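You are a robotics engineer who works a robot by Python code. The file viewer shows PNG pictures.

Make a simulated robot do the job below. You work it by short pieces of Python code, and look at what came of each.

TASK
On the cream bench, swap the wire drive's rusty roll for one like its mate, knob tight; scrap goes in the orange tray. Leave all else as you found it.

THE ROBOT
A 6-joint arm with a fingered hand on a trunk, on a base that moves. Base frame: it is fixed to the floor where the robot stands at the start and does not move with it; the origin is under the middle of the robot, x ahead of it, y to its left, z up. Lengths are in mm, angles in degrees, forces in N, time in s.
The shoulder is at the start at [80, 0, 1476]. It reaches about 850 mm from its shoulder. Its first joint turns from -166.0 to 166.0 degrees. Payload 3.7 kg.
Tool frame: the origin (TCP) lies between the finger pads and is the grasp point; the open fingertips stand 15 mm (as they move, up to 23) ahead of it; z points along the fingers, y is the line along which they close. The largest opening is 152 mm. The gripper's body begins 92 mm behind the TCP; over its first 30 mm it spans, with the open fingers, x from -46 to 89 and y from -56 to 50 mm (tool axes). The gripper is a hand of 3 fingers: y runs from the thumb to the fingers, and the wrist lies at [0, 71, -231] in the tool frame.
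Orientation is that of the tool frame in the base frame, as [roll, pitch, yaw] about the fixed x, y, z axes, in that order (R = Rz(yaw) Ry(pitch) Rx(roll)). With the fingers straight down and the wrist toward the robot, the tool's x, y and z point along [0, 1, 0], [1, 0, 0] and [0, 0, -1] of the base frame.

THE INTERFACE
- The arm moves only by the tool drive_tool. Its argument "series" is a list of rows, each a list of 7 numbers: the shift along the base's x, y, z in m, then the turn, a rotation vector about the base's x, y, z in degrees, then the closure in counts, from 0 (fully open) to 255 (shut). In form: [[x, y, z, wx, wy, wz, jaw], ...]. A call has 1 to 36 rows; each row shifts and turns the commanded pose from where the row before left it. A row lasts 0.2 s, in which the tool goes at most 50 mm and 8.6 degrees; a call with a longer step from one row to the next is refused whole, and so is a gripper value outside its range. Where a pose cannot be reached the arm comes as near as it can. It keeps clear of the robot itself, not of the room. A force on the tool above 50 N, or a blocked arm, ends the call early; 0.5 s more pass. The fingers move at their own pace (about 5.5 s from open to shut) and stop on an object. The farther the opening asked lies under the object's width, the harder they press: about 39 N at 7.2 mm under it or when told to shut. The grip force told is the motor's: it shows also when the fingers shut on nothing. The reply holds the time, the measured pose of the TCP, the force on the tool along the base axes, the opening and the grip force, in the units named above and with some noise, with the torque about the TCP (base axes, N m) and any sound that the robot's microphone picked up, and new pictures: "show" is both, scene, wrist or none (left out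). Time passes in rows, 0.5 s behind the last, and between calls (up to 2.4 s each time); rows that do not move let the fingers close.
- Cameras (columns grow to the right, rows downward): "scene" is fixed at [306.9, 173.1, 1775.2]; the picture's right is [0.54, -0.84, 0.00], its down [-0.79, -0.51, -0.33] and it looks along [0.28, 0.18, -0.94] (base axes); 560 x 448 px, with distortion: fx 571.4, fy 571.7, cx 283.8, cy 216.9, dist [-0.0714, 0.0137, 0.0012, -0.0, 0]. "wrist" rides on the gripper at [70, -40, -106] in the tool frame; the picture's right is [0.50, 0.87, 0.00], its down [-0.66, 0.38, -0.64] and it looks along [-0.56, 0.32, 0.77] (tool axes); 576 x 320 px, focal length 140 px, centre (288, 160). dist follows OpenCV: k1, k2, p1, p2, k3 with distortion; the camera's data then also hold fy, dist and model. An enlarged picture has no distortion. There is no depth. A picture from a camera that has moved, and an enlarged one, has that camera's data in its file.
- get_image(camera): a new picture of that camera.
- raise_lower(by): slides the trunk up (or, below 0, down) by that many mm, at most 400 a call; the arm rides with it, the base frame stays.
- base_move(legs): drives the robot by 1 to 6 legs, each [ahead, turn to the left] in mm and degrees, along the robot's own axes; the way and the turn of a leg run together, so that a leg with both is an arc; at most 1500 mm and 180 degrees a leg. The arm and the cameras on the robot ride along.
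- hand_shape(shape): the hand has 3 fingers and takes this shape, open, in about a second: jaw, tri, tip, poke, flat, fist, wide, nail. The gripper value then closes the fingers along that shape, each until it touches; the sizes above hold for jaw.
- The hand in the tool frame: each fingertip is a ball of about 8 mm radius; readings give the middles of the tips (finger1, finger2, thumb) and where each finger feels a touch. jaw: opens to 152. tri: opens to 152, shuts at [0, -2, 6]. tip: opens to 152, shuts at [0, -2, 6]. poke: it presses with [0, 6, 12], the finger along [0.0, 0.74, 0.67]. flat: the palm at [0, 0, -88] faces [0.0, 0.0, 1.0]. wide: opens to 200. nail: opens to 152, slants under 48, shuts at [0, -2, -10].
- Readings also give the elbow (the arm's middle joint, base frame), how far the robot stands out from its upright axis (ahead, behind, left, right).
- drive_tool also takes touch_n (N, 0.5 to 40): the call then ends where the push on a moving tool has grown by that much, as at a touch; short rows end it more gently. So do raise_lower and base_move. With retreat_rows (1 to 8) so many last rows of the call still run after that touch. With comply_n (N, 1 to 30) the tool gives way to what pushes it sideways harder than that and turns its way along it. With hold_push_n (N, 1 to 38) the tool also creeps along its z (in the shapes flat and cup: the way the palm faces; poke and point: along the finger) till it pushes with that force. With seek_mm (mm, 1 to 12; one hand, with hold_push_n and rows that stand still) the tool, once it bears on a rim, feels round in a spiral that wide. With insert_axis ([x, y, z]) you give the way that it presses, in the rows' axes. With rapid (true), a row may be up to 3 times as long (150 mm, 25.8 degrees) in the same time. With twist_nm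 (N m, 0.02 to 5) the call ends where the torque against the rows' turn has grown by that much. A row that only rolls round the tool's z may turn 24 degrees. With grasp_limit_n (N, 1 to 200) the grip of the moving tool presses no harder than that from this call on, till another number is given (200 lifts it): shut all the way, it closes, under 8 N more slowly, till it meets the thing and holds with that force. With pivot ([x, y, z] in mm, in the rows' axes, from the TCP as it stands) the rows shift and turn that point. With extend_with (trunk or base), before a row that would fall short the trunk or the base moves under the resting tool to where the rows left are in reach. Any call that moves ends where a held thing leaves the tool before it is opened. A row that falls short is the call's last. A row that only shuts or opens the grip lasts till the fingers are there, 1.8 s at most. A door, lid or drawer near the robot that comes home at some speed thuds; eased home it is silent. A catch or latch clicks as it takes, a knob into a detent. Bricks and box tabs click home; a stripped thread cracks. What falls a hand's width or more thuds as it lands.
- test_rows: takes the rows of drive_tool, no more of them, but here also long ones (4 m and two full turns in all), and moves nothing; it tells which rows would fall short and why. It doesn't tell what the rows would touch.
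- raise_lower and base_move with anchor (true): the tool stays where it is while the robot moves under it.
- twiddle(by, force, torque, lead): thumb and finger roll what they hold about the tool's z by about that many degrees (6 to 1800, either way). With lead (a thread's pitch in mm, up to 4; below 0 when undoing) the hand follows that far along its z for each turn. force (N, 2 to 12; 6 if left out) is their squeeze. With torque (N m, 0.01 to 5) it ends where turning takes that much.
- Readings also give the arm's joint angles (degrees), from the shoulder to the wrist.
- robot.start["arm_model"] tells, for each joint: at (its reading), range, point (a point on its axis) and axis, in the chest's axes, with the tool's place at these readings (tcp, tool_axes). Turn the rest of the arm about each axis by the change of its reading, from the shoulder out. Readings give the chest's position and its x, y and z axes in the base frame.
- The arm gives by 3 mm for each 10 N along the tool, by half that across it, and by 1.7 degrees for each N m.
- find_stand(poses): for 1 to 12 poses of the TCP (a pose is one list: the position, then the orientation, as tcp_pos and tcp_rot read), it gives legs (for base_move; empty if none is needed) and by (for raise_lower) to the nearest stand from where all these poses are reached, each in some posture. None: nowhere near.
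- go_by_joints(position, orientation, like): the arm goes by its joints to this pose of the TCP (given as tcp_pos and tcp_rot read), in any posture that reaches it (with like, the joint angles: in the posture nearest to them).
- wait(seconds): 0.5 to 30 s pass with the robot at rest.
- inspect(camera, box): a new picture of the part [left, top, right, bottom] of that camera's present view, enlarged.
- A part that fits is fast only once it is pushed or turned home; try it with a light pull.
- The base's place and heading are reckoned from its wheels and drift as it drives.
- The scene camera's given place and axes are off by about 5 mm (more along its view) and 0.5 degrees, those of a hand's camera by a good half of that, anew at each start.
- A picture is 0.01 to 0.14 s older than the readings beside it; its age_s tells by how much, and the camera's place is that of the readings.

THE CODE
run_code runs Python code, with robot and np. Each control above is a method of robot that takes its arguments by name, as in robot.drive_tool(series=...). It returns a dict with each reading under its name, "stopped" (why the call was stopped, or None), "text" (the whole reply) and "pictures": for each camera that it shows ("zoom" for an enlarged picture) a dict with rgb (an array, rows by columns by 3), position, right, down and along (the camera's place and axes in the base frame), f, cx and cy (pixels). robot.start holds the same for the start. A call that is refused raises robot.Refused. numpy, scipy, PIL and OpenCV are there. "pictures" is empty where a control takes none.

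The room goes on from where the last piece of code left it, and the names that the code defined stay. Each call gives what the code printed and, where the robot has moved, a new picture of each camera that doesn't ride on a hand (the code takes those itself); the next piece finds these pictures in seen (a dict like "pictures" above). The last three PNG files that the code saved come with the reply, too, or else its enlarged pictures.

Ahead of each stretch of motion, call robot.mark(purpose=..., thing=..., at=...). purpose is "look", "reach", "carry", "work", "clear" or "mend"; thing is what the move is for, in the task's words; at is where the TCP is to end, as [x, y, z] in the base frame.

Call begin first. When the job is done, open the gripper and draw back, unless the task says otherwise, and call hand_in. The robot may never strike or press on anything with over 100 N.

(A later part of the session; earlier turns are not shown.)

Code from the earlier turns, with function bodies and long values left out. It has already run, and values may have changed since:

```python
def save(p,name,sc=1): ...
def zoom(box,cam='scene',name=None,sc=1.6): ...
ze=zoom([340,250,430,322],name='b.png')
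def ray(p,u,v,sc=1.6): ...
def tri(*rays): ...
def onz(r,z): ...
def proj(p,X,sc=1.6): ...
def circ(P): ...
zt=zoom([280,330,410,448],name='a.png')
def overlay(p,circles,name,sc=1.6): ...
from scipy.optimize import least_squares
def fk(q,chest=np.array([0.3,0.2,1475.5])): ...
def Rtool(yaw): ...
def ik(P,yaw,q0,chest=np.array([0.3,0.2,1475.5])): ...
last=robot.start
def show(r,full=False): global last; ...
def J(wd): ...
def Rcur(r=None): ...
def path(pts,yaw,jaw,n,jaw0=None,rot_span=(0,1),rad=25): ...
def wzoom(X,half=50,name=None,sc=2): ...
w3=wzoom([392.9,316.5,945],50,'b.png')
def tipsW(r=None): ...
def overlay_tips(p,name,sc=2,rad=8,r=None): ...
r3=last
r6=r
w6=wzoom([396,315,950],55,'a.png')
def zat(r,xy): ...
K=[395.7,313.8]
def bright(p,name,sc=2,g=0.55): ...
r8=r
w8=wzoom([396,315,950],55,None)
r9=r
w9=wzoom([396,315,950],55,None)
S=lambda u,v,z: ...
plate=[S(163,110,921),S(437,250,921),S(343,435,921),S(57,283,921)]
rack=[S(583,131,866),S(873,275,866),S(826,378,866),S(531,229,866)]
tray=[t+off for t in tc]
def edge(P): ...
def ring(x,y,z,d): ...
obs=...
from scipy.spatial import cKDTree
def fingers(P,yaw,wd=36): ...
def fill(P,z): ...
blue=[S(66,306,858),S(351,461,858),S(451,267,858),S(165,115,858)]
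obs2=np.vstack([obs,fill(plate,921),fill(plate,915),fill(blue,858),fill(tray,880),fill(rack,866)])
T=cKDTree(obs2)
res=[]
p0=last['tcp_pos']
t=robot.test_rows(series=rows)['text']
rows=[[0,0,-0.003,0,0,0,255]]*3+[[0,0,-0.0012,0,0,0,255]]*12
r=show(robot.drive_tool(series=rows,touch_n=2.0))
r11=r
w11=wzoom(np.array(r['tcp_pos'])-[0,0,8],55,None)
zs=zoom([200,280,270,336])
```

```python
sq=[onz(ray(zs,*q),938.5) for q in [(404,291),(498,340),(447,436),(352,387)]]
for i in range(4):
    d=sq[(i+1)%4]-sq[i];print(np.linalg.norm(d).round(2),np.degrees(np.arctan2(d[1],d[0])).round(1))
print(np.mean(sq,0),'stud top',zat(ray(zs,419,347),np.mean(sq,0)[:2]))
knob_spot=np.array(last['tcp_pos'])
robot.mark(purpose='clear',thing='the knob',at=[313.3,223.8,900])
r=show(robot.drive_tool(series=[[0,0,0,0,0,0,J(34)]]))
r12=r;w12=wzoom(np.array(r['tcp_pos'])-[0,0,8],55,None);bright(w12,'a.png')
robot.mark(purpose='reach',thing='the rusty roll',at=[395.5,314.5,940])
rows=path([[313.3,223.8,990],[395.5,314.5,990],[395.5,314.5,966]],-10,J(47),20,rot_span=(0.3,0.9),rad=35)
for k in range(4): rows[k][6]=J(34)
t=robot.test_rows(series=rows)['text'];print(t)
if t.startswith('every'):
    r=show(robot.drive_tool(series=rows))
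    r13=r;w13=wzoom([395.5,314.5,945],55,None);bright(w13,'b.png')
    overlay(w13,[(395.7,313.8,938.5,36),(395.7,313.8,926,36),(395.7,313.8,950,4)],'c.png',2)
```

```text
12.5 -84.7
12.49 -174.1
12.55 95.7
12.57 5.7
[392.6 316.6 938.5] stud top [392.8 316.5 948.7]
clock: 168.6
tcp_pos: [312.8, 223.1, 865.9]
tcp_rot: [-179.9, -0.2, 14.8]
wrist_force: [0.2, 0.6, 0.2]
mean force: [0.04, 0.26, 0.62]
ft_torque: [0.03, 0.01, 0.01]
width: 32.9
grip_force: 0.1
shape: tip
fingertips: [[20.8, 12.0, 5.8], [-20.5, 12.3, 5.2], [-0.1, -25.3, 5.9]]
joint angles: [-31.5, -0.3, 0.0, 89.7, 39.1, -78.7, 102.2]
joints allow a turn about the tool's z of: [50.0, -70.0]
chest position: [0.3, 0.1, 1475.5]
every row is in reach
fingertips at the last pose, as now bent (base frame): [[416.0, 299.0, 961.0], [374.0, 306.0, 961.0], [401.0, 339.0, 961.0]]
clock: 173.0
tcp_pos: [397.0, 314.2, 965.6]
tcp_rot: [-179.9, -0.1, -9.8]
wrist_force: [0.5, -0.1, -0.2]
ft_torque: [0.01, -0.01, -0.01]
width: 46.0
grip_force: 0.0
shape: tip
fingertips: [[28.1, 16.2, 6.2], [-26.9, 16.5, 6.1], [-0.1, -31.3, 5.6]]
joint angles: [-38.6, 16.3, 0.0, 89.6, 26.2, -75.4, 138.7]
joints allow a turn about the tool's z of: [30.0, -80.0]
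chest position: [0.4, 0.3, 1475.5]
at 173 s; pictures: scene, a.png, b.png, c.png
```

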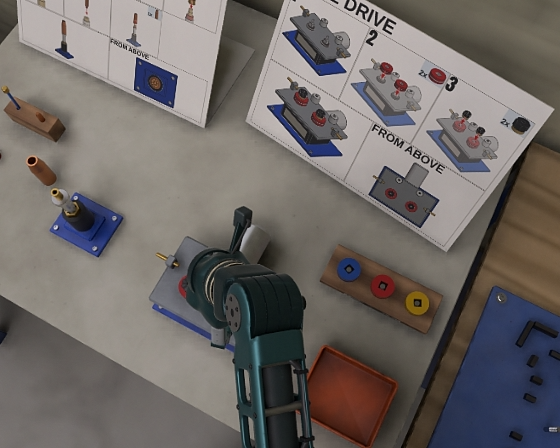

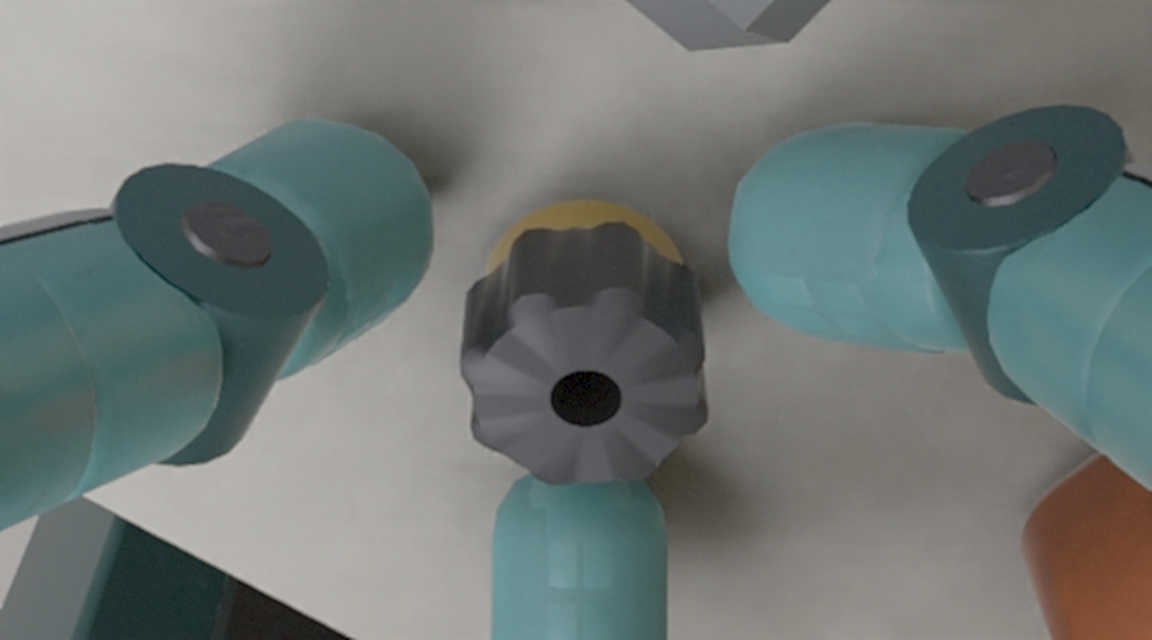

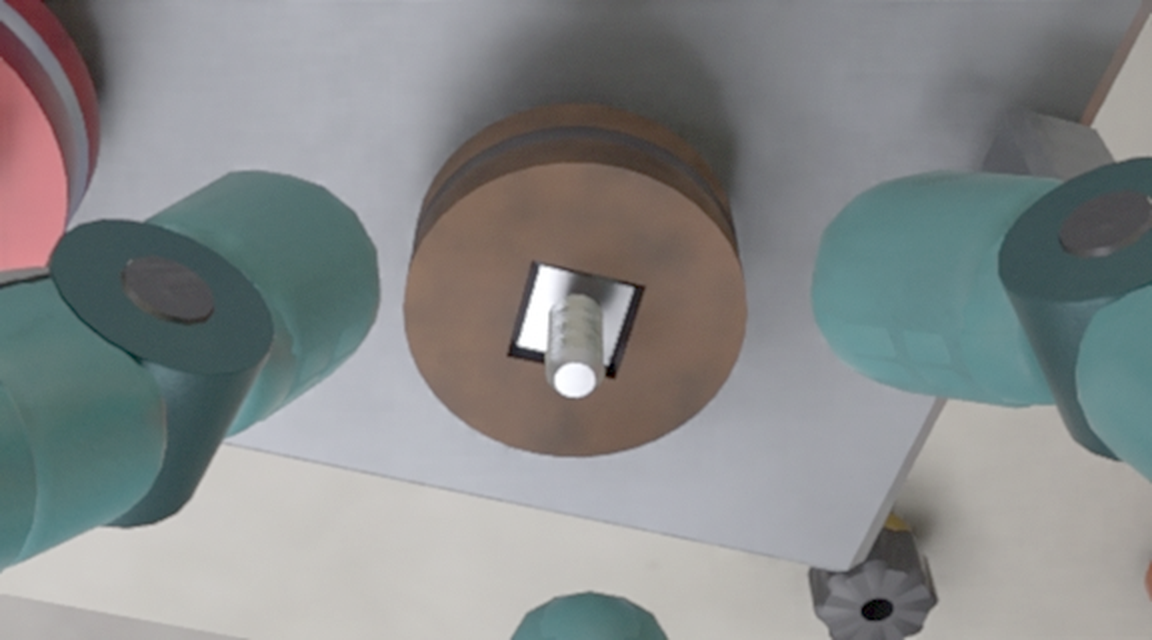

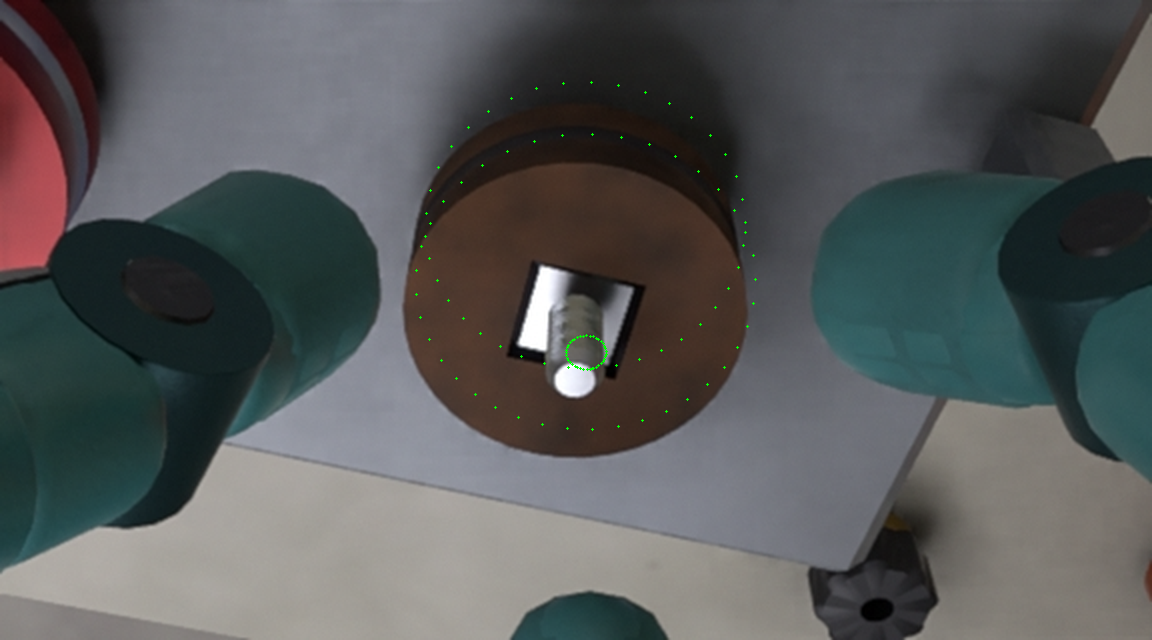

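```python
from scipy.ndimage import map_coordinates,gaussian_filter
def projN(p,X):
    d=np.array(X,float)-p['position'];zz=d@p['along']
    return np.stack([p['cx']+p['f']*(d@p['right'])/zz,p['cy']+p['f']*(d@p['down'])/zz],-1)
def fitcirc(p,c,z,D,span=1.2,angs=None,it=3):
    im=gaussian_filter(p['rgb'].astype(float),(0.6,0.6,0));c=np.array(c[:2],float)
    angs=np.radians(np.arange(0,360,4) if angs is None else np.array(angs))
    for _ in range(it):
        P=[]
        rr=D/2+np.linspace(-span,span,61)
        for a in angs:
            X=np.c_[c[0]+rr*np.cos(a),c[1]+rr*np.sin(a),z+0*rr];uv=projN(p,X)
            prof=np.stack([map_coordinates(im[...,k],[uv[:,1],uv[:,0]],order=3,mode='nearest') for k in range(3)],1)
            g=np.linalg.norm(np.gradient(prof,axis=0),axis=1);i=g.argmax()
            if 1<i<59: P.append(X[i,:2])
        P=np.array(P)
        s=least_squares(lambda q:np.linalg.norm(P-q[:2],axis=1)-q[2]/2,[*c,D],loss='cauchy',f_scale=0.08)
        c=s.x[:2];D=s.x[2];span=max(0.5,span*0.6)
    return c,D,float(np.median(abs(s.fun)))
def intool(X,r): return Rcur(r).inv().apply(np.array(X)-np.array(r['tcp_pos']))
def rescale(p,c,z,D,D0): return p['position']+(np.r_[c,z]-p['position'])*D0/D
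np.set_printoptions(precision=2)
print('scene rusty',fitcirc(zs,[392.6,316.6],938.5,37.2))
print('scene spare',fitcirc(ze,[558.5,145.7],878,37.2))
c0=onz(ray(w13,576,320,2),938.5)
c,D,e=fitcirc(w13,c0,938.5,36.8);print('w13',c,D,e,intool(np.r_[c,938.5],r13))
sq=[onz(ray(w13,*q,2),938.5) for q in [(532,260),(647,285),(614,380),(506,356)]]
for i in range(4):
    d=sq[(i+1)%4]-sq[i];print(np.linalg.norm(d).round(2),np.degrees(np.arctan2(d[1],d[0])).round(1))
c3=fitcirc(w3,[395.3,313.3],938.5,37);print('w3',c3)
for nm,p in (('w6',w6),('w8',w8),('w9',w9)):
    a0=np.degrees(np.arctan2(*(p['position'][:2]-K)[::-1]))
    print(nm,fitcirc(p,[395.3,313.3],938.5,37,angs=a0+np.arange(-60,61,3)))
print(w13['position'],intool(w13['position'],r13),intool(w9['position'],r9),intool(w12['position'],r12))
print('knob',intool(zat(ray(w11,576,392,2),knob_spot[:2]),r11),intool(zat(ray(w12,586,398,2),r12['tcp_pos'][:2]),r12), tri(ray(w13,877,608,2),ray(w11,576,392,2)))
print('plate corner',onz(ray(w11,722,52,2),921),onz(ray(w12,745,32,2),921))
```

```text
scene rusty (array([392.69, 316.65]), np.float64(37.206051779251816), 0.019026485215334787)
scene spare (array([558.61, 145.74]), np.float64(37.12098614518414), 0.037323425466418314)
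w13 [392.01 313.64] 37.00679335276976 0.017505615251145912 [-4.86  1.45 27.09]
12.49 -83.7
12.58 -175.0
12.33 95.3
12.35 5.8
w3 (array([395.01, 312.94]), np.float64(36.928788908942096), 0.02870610847169175)
w6 (array([395.37, 313.18]), np.float64(36.47108804028704), 0.01898797932551588)
w8 (array([396.77, 311.67]), np.float64(39.23015820454492), 0.061280774855909215)
w9 (array([396.21, 312.44]), np.float64(38.61598491203586), 0.06990068263435845)
[ 471.9  342.8 1073.9] [  69.13  -41.12 -108.11] [  70.57  -41.77 -107.47] [  70.1   -41.75 -106.78]
knob [ 0.   -0.02 -3.11] [ 0.36  0.57 -3.91] (array([316. , 226.4, 875.6]), [0.2, 0.2])
plate corner [356.45 260.27 921.  ] [357.65 259.83 921.  ]
at 173 s; pictures: none, as the robot has not moved
```

```python
CAM=np.array([69.5,-41.4,-107.8])
axs=np.mean([[Rcur(r_).inv().apply(p_[k]) for k in ('right','down','along')] for p_,r_ in ((w3,r3),(w6,r6),(w8,r8),(w9,r9),(w11,r11),(w12,r12),(w13,r13))],0)
U,_,Vt=np.linalg.svd(axs);axs=U@Vt;print(axs.round(4))
def T(p):
    q=dict(p);q['position']=CAM.copy();q['right'],q['down'],q['along']=axs;return q
def rel(d,jaw,n,rv=(0,0,0)):
    t=np.linspace(0,1,n+1);u=np.diff(t*t*(3-2*t))
    return [[*map(float,np.array(d)*k/1000),*map(float,np.array(rv)*k),float(jaw)] for k in u]
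def roll_in_tool(p,uv,z0,angs=None,D0=37.15):
    q=T(p);c0=onz(ray(q,*uv,2),z0)
    c,D,e=fitcirc(q,c0,z0,D0,span=1.5,angs=angs);return rescale(q,c,z0,D,D0),D,e
print(roll_in_tool(w13,(576,320),27.4))
rows=rel([0,0,-26],J(47),8)
for k,f_ in enumerate((0.25,0.4,0.25,0.1)): rows[k][0]=-0.0043*f_;rows[k][1]=-0.0004*f_
r=show(robot.drive_tool(series=rows,touch_n=5))
r14=r;w14=zoom([228,105,348,171],'wrist');bright(w14,'a.png')
overlay(T(w14),[(0,0,1.5,37.15)],'b.png',2)
```

```text
[[ 0.5   0.87  0.  ]
 [-0.66  0.38 -0.64]
 [-0.56  0.32  0.77]]
(array([-4.59,  1.07, 28.08]), np.float64(36.9647293810713), 0.020069839916860843)
clock: 174.9
tcp_pos: [393.4, 313.9, 940.8]
tcp_rot: [-179.9, -0.1, -9.8]
wrist_force: [-0.1, 0.7, -0.6]
ft_torque: [0.03, 0.01, 0.0]
width: 46.0
grip_force: 0.0
shape: tip
fingertips: [[28.1, 16.2, 6.2], [-26.9, 16.5, 6.1], [-0.1, -31.3, 5.6]]
joint angles: [-39.0, 15.3, 0.0, 85.5, 26.7, -70.7, 136.6]
joints allow a turn about the tool's z of: [30.0, -100.0]
chest position: [0.3, 0.1, 1475.5]
at 175 s; pictures: scene, a.png, b.png
```

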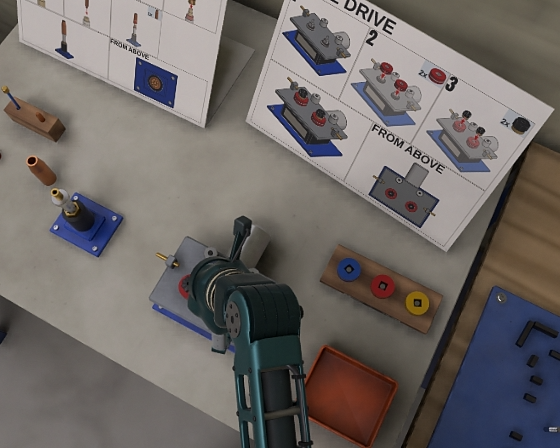

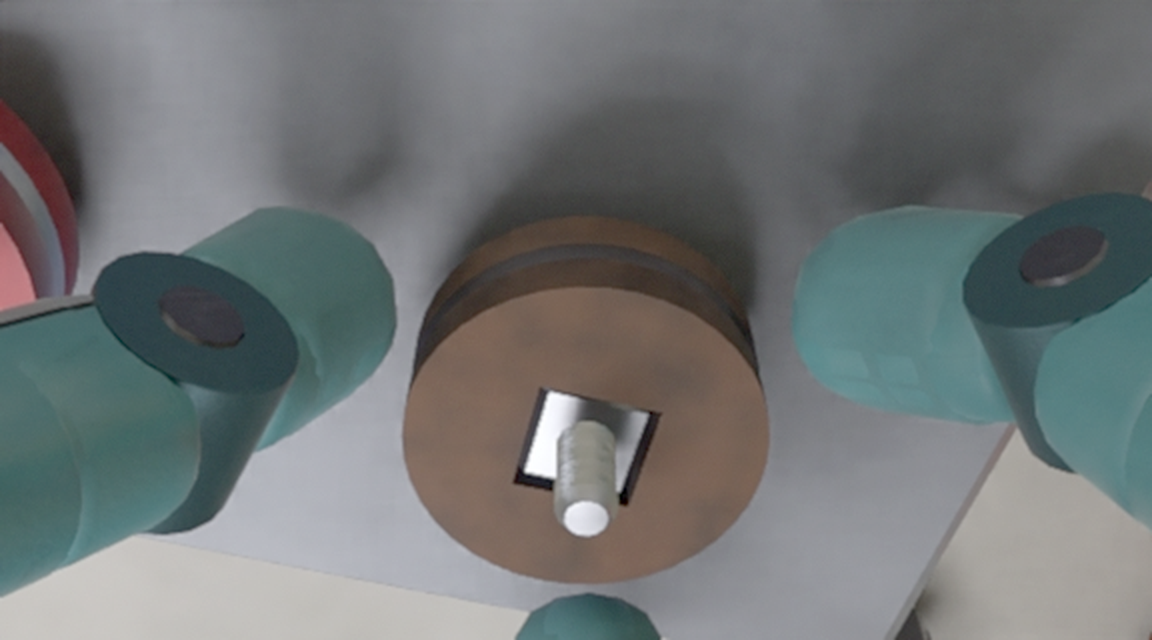

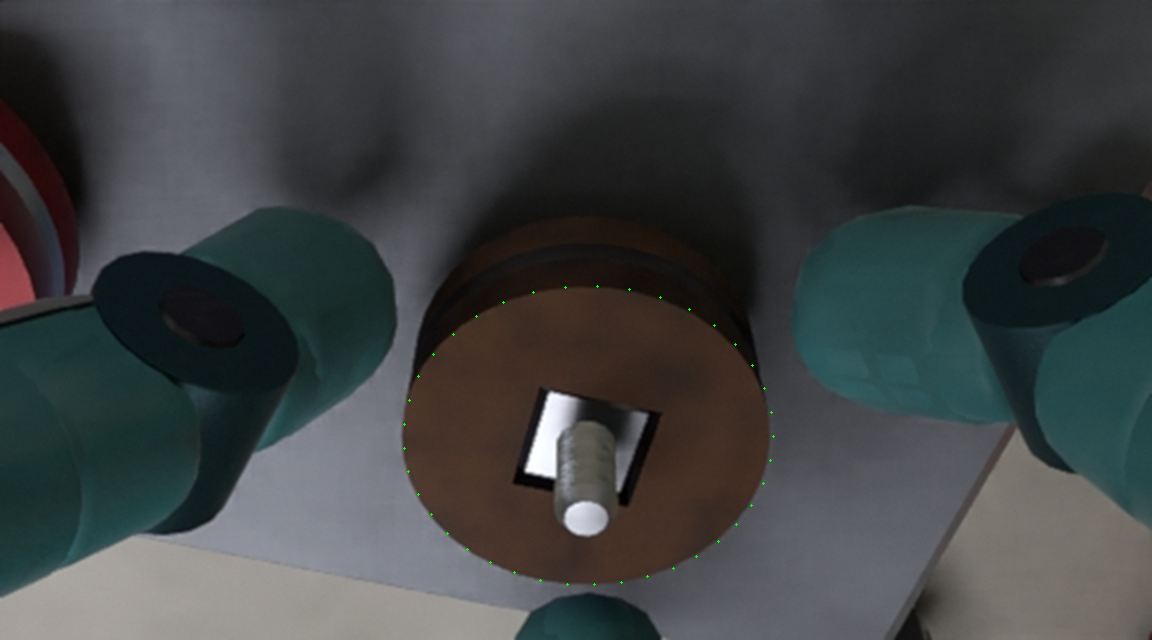

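```python
print(roll_in_tool(w14,(586,446),1.5))
r=show(robot.drive_tool(series=[[0,0,0,0,0,0,255]]*3,grasp_limit_n=14))
r15=r;w15=zoom([228,105,348,171],'wrist');bright(w15,'a.png')
print(roll_in_tool(w15,(586,446),1.5),circ(r['fingertips']))
w15w=zoom([168,40,408,173],'wrist');bright(w15w,'b.png')
```

```text
(array([-0.48, -0.03,  2.04]), np.float64(36.967937255931595), 0.021138655421399477)
clock: 176.7
tcp_pos: [393.3, 313.9, 940.5]
tcp_rot: [-179.9, -0.1, -9.8]
wrist_force: [0.1, -0.4, -1.0]
mean force: [0.08, 0.26, 0.02]
ft_torque: [-0.03, 0.02, -0.02]
width: 33.5
grip_force: 9.5
shape: tip
fingertips: [[22.1, 13.0, 5.8], [-18.5, 10.5, 4.7], [-0.2, -24.8, 6.0]]
touch: [[17.4, 8.8, 6.0], [-13.6, 8.2, 4.5], [1.1, -19.7, 6.4]]
joint angles: [-39.0, 15.3, 0.0, 85.5, 26.7, -70.6, 136.6]
joints allow a turn about the tool's z of: [30.0, -100.0]
chest position: [0.4, 0.3, 1475.5]
(array([0.12, 0.05, 1.07]), np.float64(37.29787579696746), 0.07174701663194583) (array([ 2.6, -1. ]), np.float64(48.0))
at 177 s; pictures: scene, a.png, b.png
```

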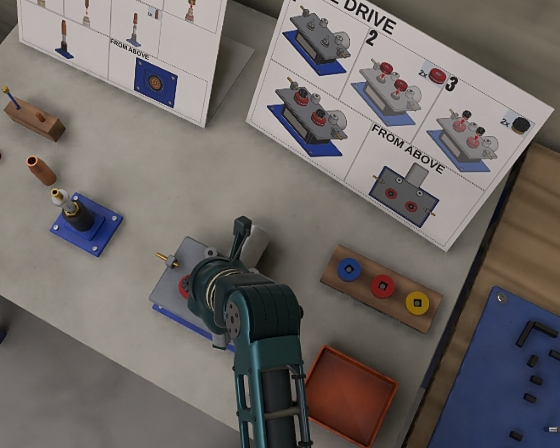

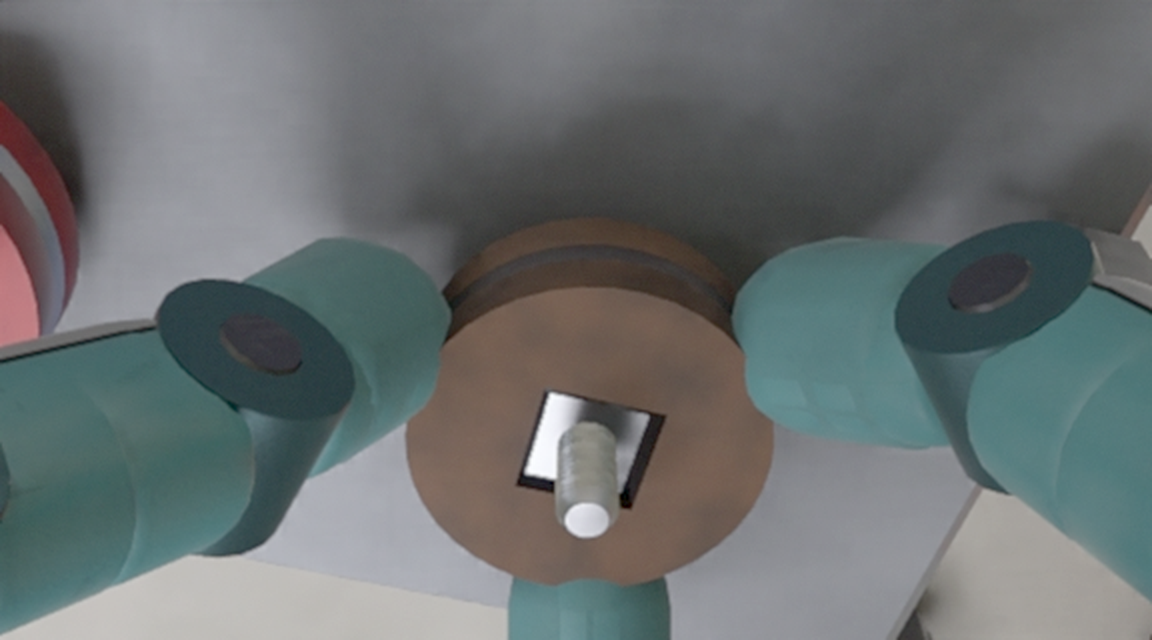

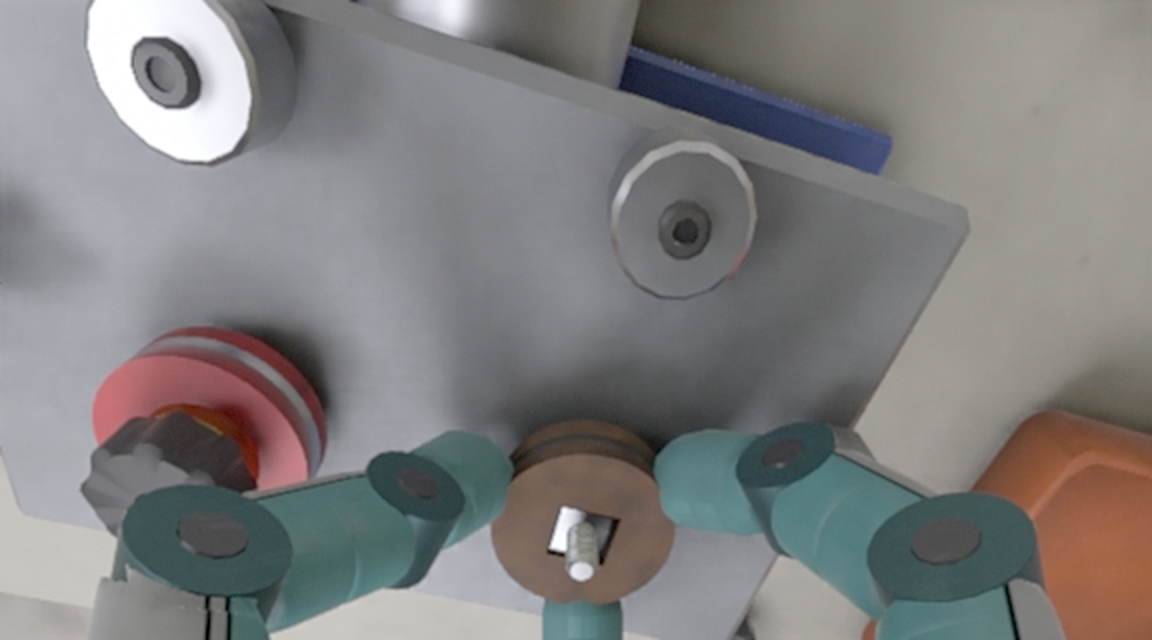

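```python
robot.mark(purpose='carry',thing='the rusty roll, to the orange tray',at=[390,104,868])
r=show(robot.drive_tool(series=rel([0,0,36],255,9),touch_n=10,grasp_limit_n=14))
r16=r;w16=zoom([228,105,348,171],'wrist');bright(w16,'a.png')
print(roll_in_tool(w16,(590,448),1.5),circ(r['fingertips']))
w16w=zoom([168,40,408,173],'wrist');bright(w16w,'b.png')
w16t=wzoom([400,130,875],70);bright(w16t,'c.png')
```

```text
clock: 179.1
tcp_pos: [391.3, 312.9, 977.1]
tcp_rot: [-179.9, -0.1, -9.8]
wrist_force: [-0.4, -0.9, -1.3]
ft_torque: [-0.01, 0.01, 0.04]
width: 33.1
grip_force: 13.8
shape: tip
fingertips: [[20.8, 11.8, 5.8], [-17.4, 11.1, 5.1], [-0.2, -24.8, 6.0]]
touch: [[17.0, 8.4, 6.2], [-14.0, 8.1, 4.9], [1.1, -19.9, 6.7]]
joint angles: [-39.1, 15.9, 0.0, 92.6, 25.7, -77.5, 140.2]
joints allow a turn about the tool's z of: [20.0, -70.0]
chest position: [0.3, 0.2, 1475.5]
(array([ 0.16, -0.03,  0.93]), np.float64(37.344179664454614), 0.08511927309915635) (array([ 1.9, -1.7]), np.float64(46.4))
at 179 s; pictures: scene, a.png, b.png, c.png
```

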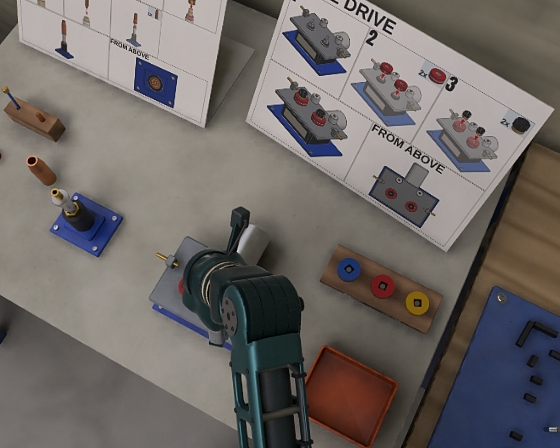

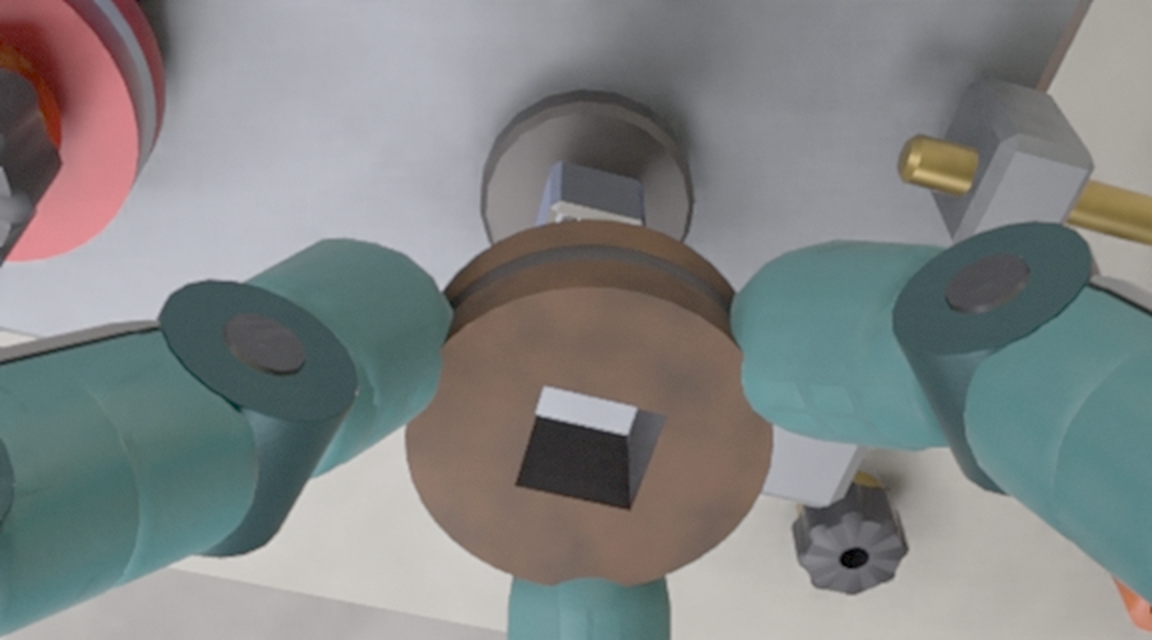

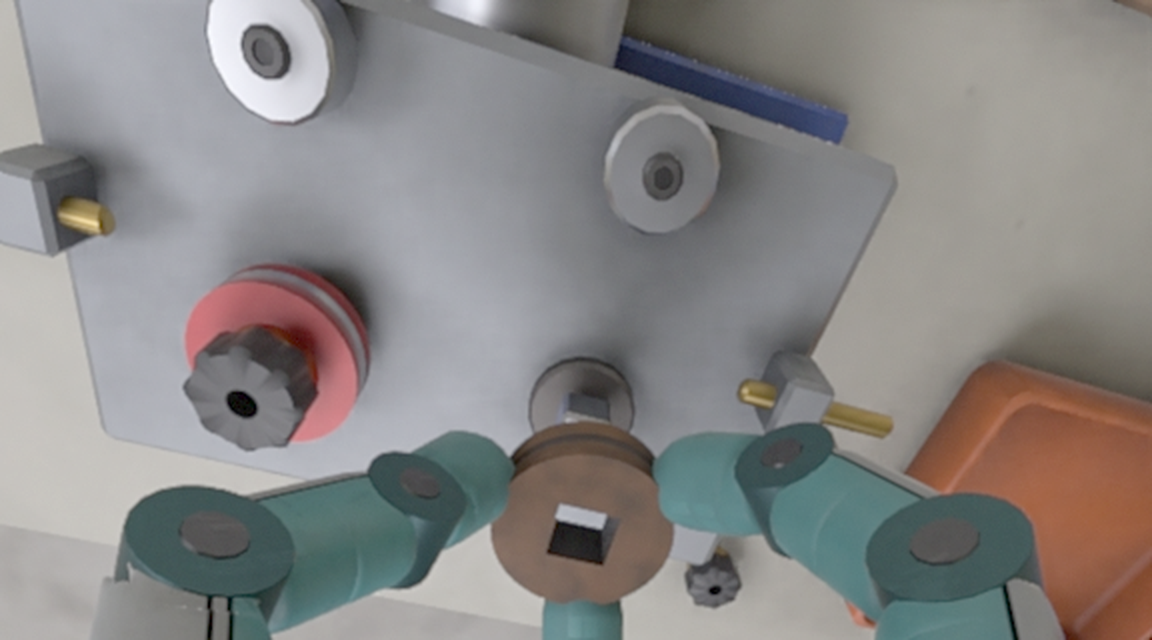

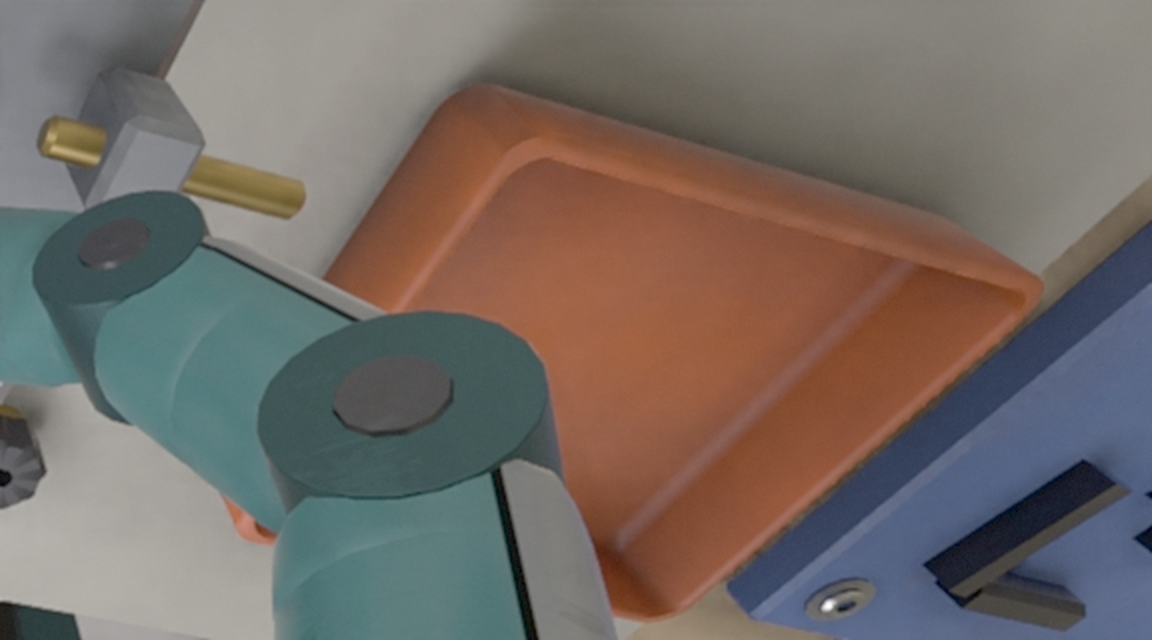

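```python
def rs(p,u,v): o,d=ray(p,u,v);return (o+np.array([1.5,-3,0]),d)
a,b=tri(rs(zt,324,103),ray(w16t,540,158,2)),tri(rs(zt,749,320),ray(w16t,1025,298,2));print(a,b)
zr=(a[0][2]+b[0][2])/2
ti=np.array([onz(rs(zt,*q),zr) for q in [(321,97),(754,317),(590,710),(143,468)]]);print(ti,ti.mean(0))
print('idler',onz(ray(T(w15w),685,230,2),0),onz(ray(T(w16w),662,175,2),36))
Tt=cKDTree(edge(ti));best=max((Tt.query(fingers([x,y,867],-10,45))[0].min()-10,x,y) for x in range(370,400,2) for y in range(90,125,2));print(best)
tx,ty=best[1:]
rows=path([[tx,215,985],[tx,ty,960],[tx,ty,880]],-10,255,18,rad=45)
t=robot.test_rows(series=rows)['text'];print(t)
if t.startswith('every') and best[0]>3:
    r=show(robot.drive_tool(series=rows))
    r17=r;w17=zoom([168,60,408,193],'wrist');bright(w17,'a.png')
    zs2=zoom([200,280,270,336]);bright(zs2,'b.png',1.6)
```

```text
(array([427.2, 170.9, 880.4]), [0.6, 0.6]) (array([438.4,  51.5, 879.8]), [0.4, 0.4])
[[427.59 172.52 880.1 ]
 [440.09  50.78 880.1 ]
 [336.7   39.78 880.1 ]
 [325.08 162.63 880.1 ]] [382.36 106.43 880.1 ]
idler [ 56.23 -15.56   0.  ] [ 57.24 -16.12  36.  ]
(np.float64(8.599157070095362), 388, 108)
every row is in reach
fingertips at the last pose, as now bent (base frame): [[408.0, 93.0, 873.0], [370.0, 101.0, 875.0], [394.0, 134.0, 873.0]]
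clock: 183.2
tcp_pos: [389.2, 110.2, 879.4]
tcp_rot: [-179.9, 0.1, -10.2]
wrist_force: [-0.4, 0.3, -1.7]
ft_torque: [-0.05, -0.01, -0.03]
width: 33.1
grip_force: 13.9
shape: tip
fingertips: [[20.8, 11.8, 5.8], [-17.4, 11.1, 5.1], [-0.2, -24.8, 6.0]]
touch: [[16.2, 8.6, 5.6], [-14.1, 8.4, 4.2], [1.4, -20.3, 6.0]]
joint angles: [-7.6, 0.3, 0.0, 91.7, 38.5, -80.3, 105.1]
joints allow a turn about the tool's z of: [50.0, -60.0]
chest position: [0.4, -0.0, 1475.5]
at 183 s; pictures: scene, a.png, b.png
```

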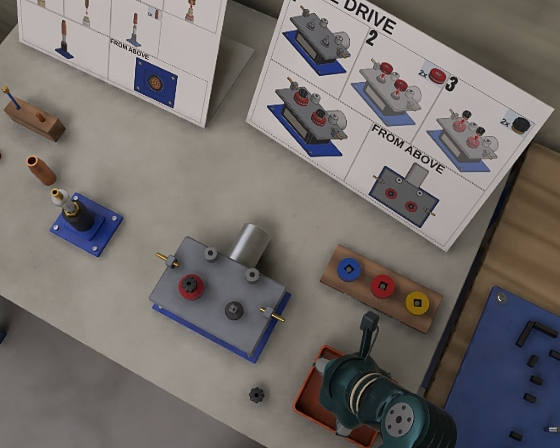

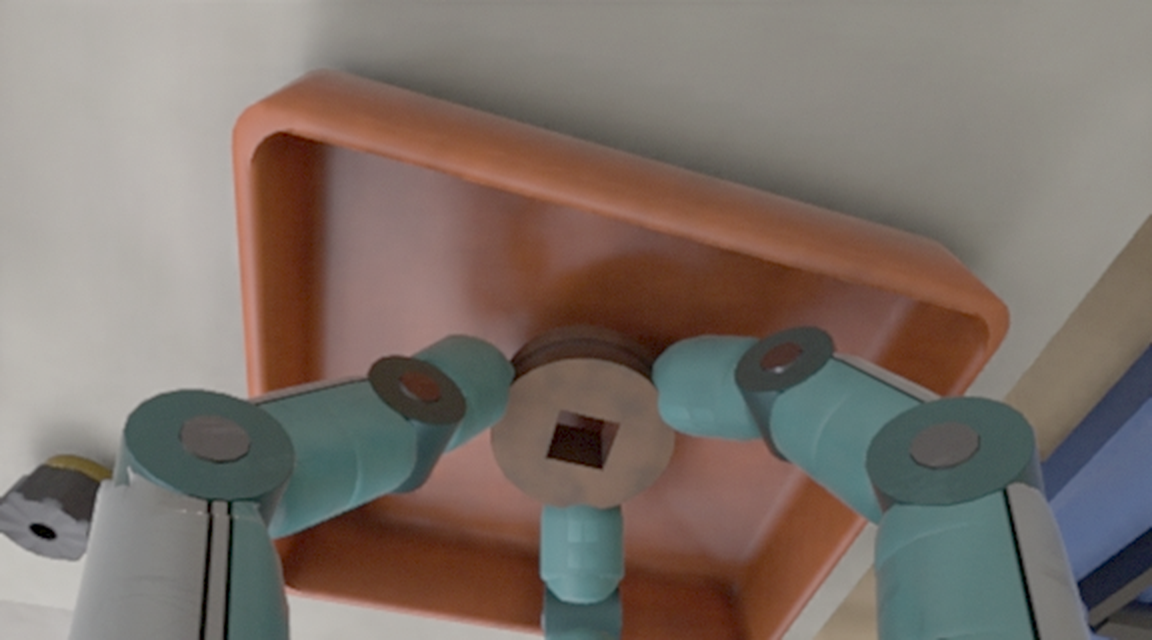

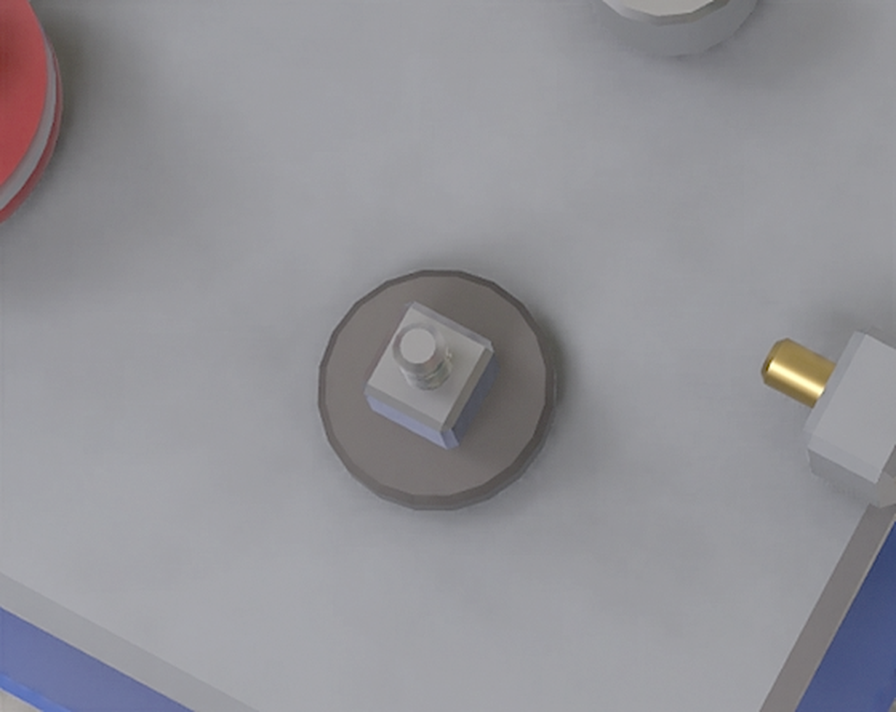

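```python
rows=[[0,0,-0.003,0,0,0,255]]*2+[[0,0,-0.0012,0,0,0,255]]*10
r=show(robot.drive_tool(series=rows,touch_n=2.5))
if r['stopped']:
    robot.mark(purpose='clear',thing='the rusty roll',at=[389,110,910])
    r=show(robot.drive_tool(series=[[0,0,0,0,0,0,J(46)]]))
w18=zoom([168,60,408,193],'wrist');bright(w18,'a.png')
zk=zoom([222,366,292,422]);bright(zk,'b.png',1.6)
```

```text
clock: 185.3
tcp_pos: [389.5, 109.5, 869.0]
tcp_rot: [-179.9, 0.1, -10.2]
wrist_force: [-0.5, 0.1, 0.5]
ft_torque: [0.02, 0.01, -0.02]
width: 33.1
grip_force: 13.9
shape: tip
fingertips: [[20.8, 11.8, 5.8], [-17.4, 11.1, 5.1], [-0.2, -24.8, 6.0]]
touch: [[16.4, 9.2, 6.7], [-14.9, 7.4, 5.3], [1.1, -20.7, 5.4]]
joint angles: [-7.4, 0.6, 0.0, 89.4, 38.8, -78.8, 103.6]
joints allow a turn about the tool's z of: [50.0, -70.0]
chest position: [0.4, -0.0, 1475.5]
stopped in row 8: the force on the tool changed by as much as was asked; the commanded pose now lies on the row's line, as far along as the tool got
clock: 186.8
tcp_pos: [389.4, 109.4, 868.9]
tcp_rot: [-180.0, 0.1, -10.2]
wrist_force: [-0.4, 0.4, 0.4]
mean force: [-0.04, 0.21, 0.76]
ft_torque: [-0.01, 0.05, 0.0]
width: 47.5
grip_force: 0.0
shape: tip
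fingertips: [[28.2, 16.5, 5.2], [-26.1, 15.2, 6.2], [0.1, -31.6, 5.8]]
joint angles: [-7.4, 0.6, 0.0, 89.3, 38.7, -78.8, 103.6]
joints allow a turn about the tool's z of: [50.0, -70.0]
chest position: [0.3, -0.0, 1475.5]
at 187 s; pictures: scene, a.png, b.png
```

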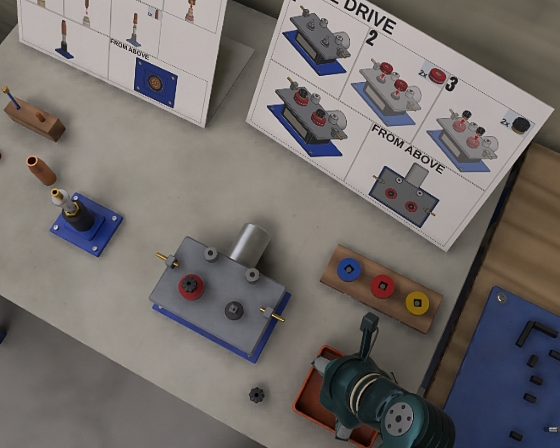

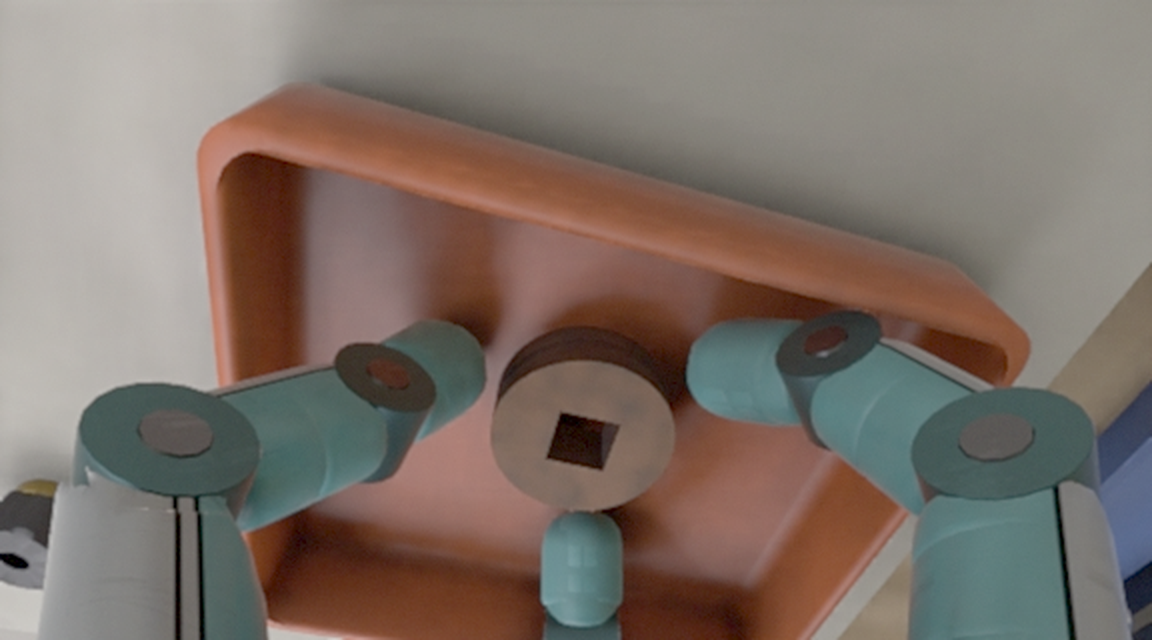

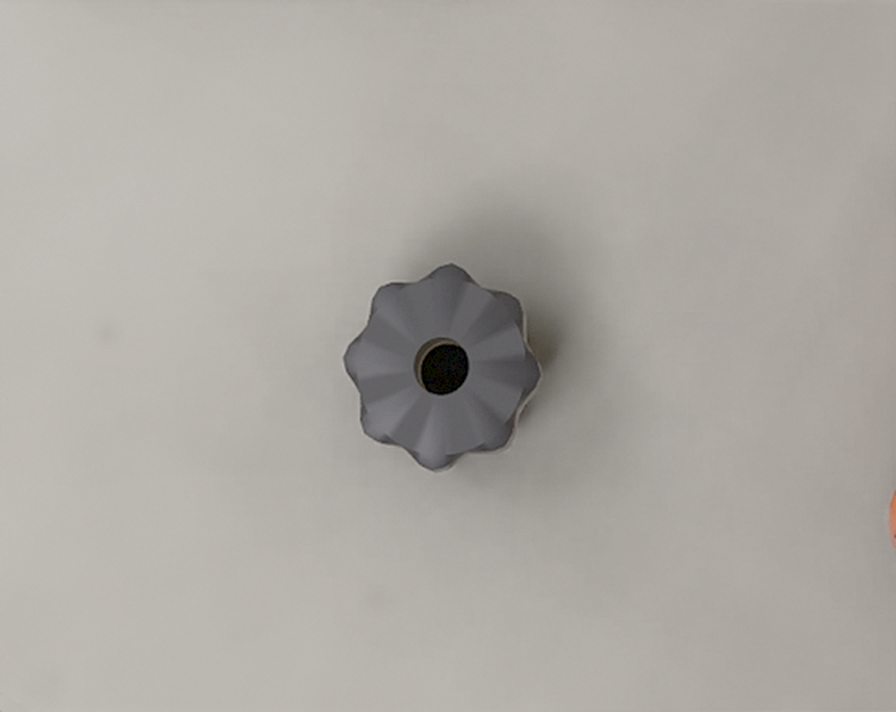

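```python
robot.mark(purpose='reach',thing='the red spare roll',at=[559.5,143,880])
p0=last['tcp_pos']
rows=path([[p0[0],p0[1],932],[559.5,143,932],[559.5,143,904]],-11,J(46),17,rad=30)
t=robot.test_rows(series=rows+rel([0,0,-26],J(46),3))['text'];print(t)
if t.startswith('every'):
    r=show(robot.drive_tool(series=rows))
    r19=r;w19=zoom([228,95,348,161],'wrist');bright(w19,'a.png')
    w19w=zoom([168,60,408,193],'wrist');bright(w19w,'b.png')
```

```text
every row is in reach
fingertips at the last pose, as now bent (base frame): [[584.0, 121.0, 872.0], [531.0, 132.0, 873.0], [565.0, 173.0, 872.0]]
clock: 190.7
tcp_pos: [559.7, 142.4, 903.7]
tcp_rot: [-180.0, 0.5, -10.6]
wrist_force: [0.0, -0.4, -0.2]
ft_torque: [-0.01, 0.0, 0.04]
width: 46.8
grip_force: 0.0
shape: tip
fingertips: [[27.4, 16.0, 6.3], [-26.5, 15.8, 6.0], [0.1, -31.6, 5.8]]
joint angles: [-8.8, 34.3, 0.0, 45.7, 40.2, -70.1, 98.8]
joints allow a turn about the tool's z of: [50.0, -20.0]
chest position: [0.5, 0.1, 1475.5]
at 191 s; pictures: scene, a.png, b.png
```

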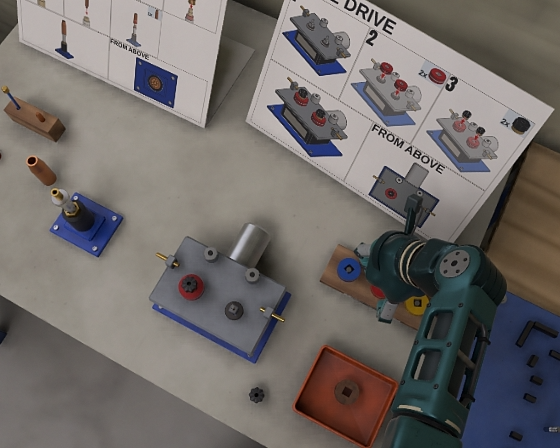

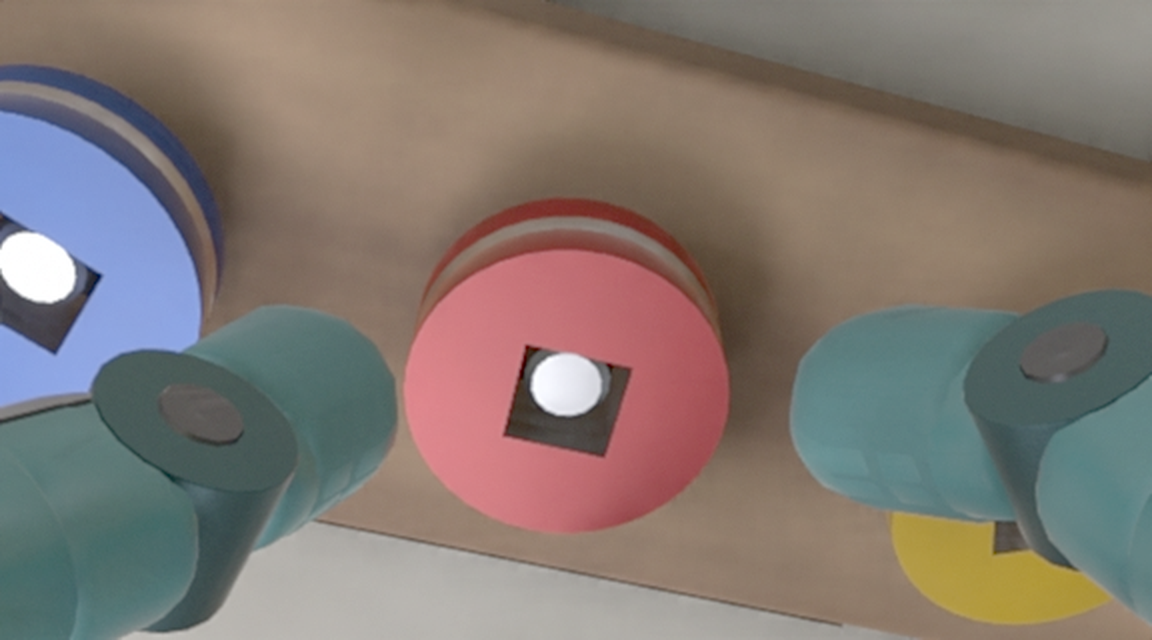

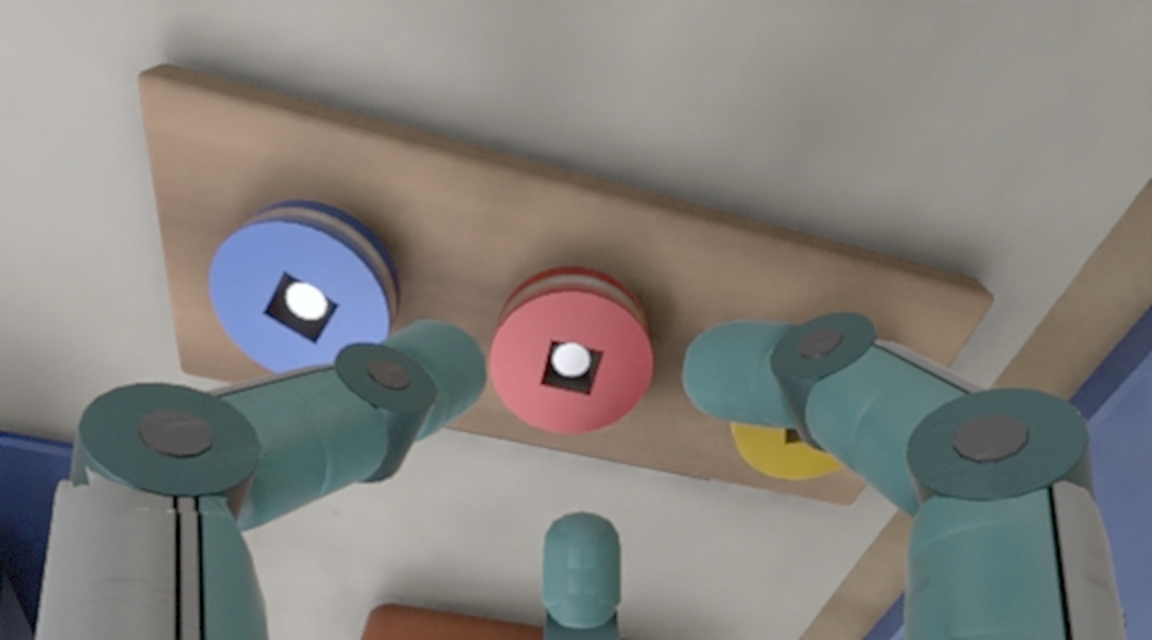

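```python
X,D,e=roll_in_tool(w19,(567,401),26);print(X,D,e)
def sqang(p,pts,z):
    s=[onz(ray(T(p),*q,2),z) for q in pts];a=[];L=[]
    for i in range(4):
        d=s[(i+1)%4]-s[i];L.append(np.linalg.norm(d));a.append((np.degrees(np.arctan2(d[1],d[0]))+45)%90-45)
    return np.mean(s,0),np.array(L),np.array(a),np.mean(a)
print(sqang(w19,[(526,344),(632,368),(606,457),(502,435)],X[2]))
print(sqang(w14,[(541,386),(662,412),(627,506),(513,483)],2))
# roll height from the lower rim
for p,v,Xc in ((w19,(570,198),X),(w14,(590,216),np.array([-0.48,-0.03,2.04]))):
    dirc=(CAM[:2]-Xc[:2]);dirc/=np.linalg.norm(dirc)
    print('height',zat(ray(T(p),*v,2),Xc[:2]+dirc*18.57)[2]-Xc[2])
print(Rcur().apply(X-np.array([-0.3,0,2.0])))
```

```text
[-0.24 -2.62 27.39] 36.767088893181416 0.02281163634296135
(array([-0.2 , -2.57, 27.39]), array([12.27, 12.18, 12.59, 12.23]), array([-15.87, -16.9 , -16.09, -15.36]), np.float64(-16.055034465737368))
(array([-0.43, -0.01,  2.  ]), array([12.33, 12.4 , 12.25, 12.41]), array([-15.57, -15.17, -15.61, -15.57]), np.float64(-15.48062641568891))
height 13.696538955499747
height 14.0
[  0.32   2.61 -25.39]
at 191 s; pictures: none, as the robot has not moved
```

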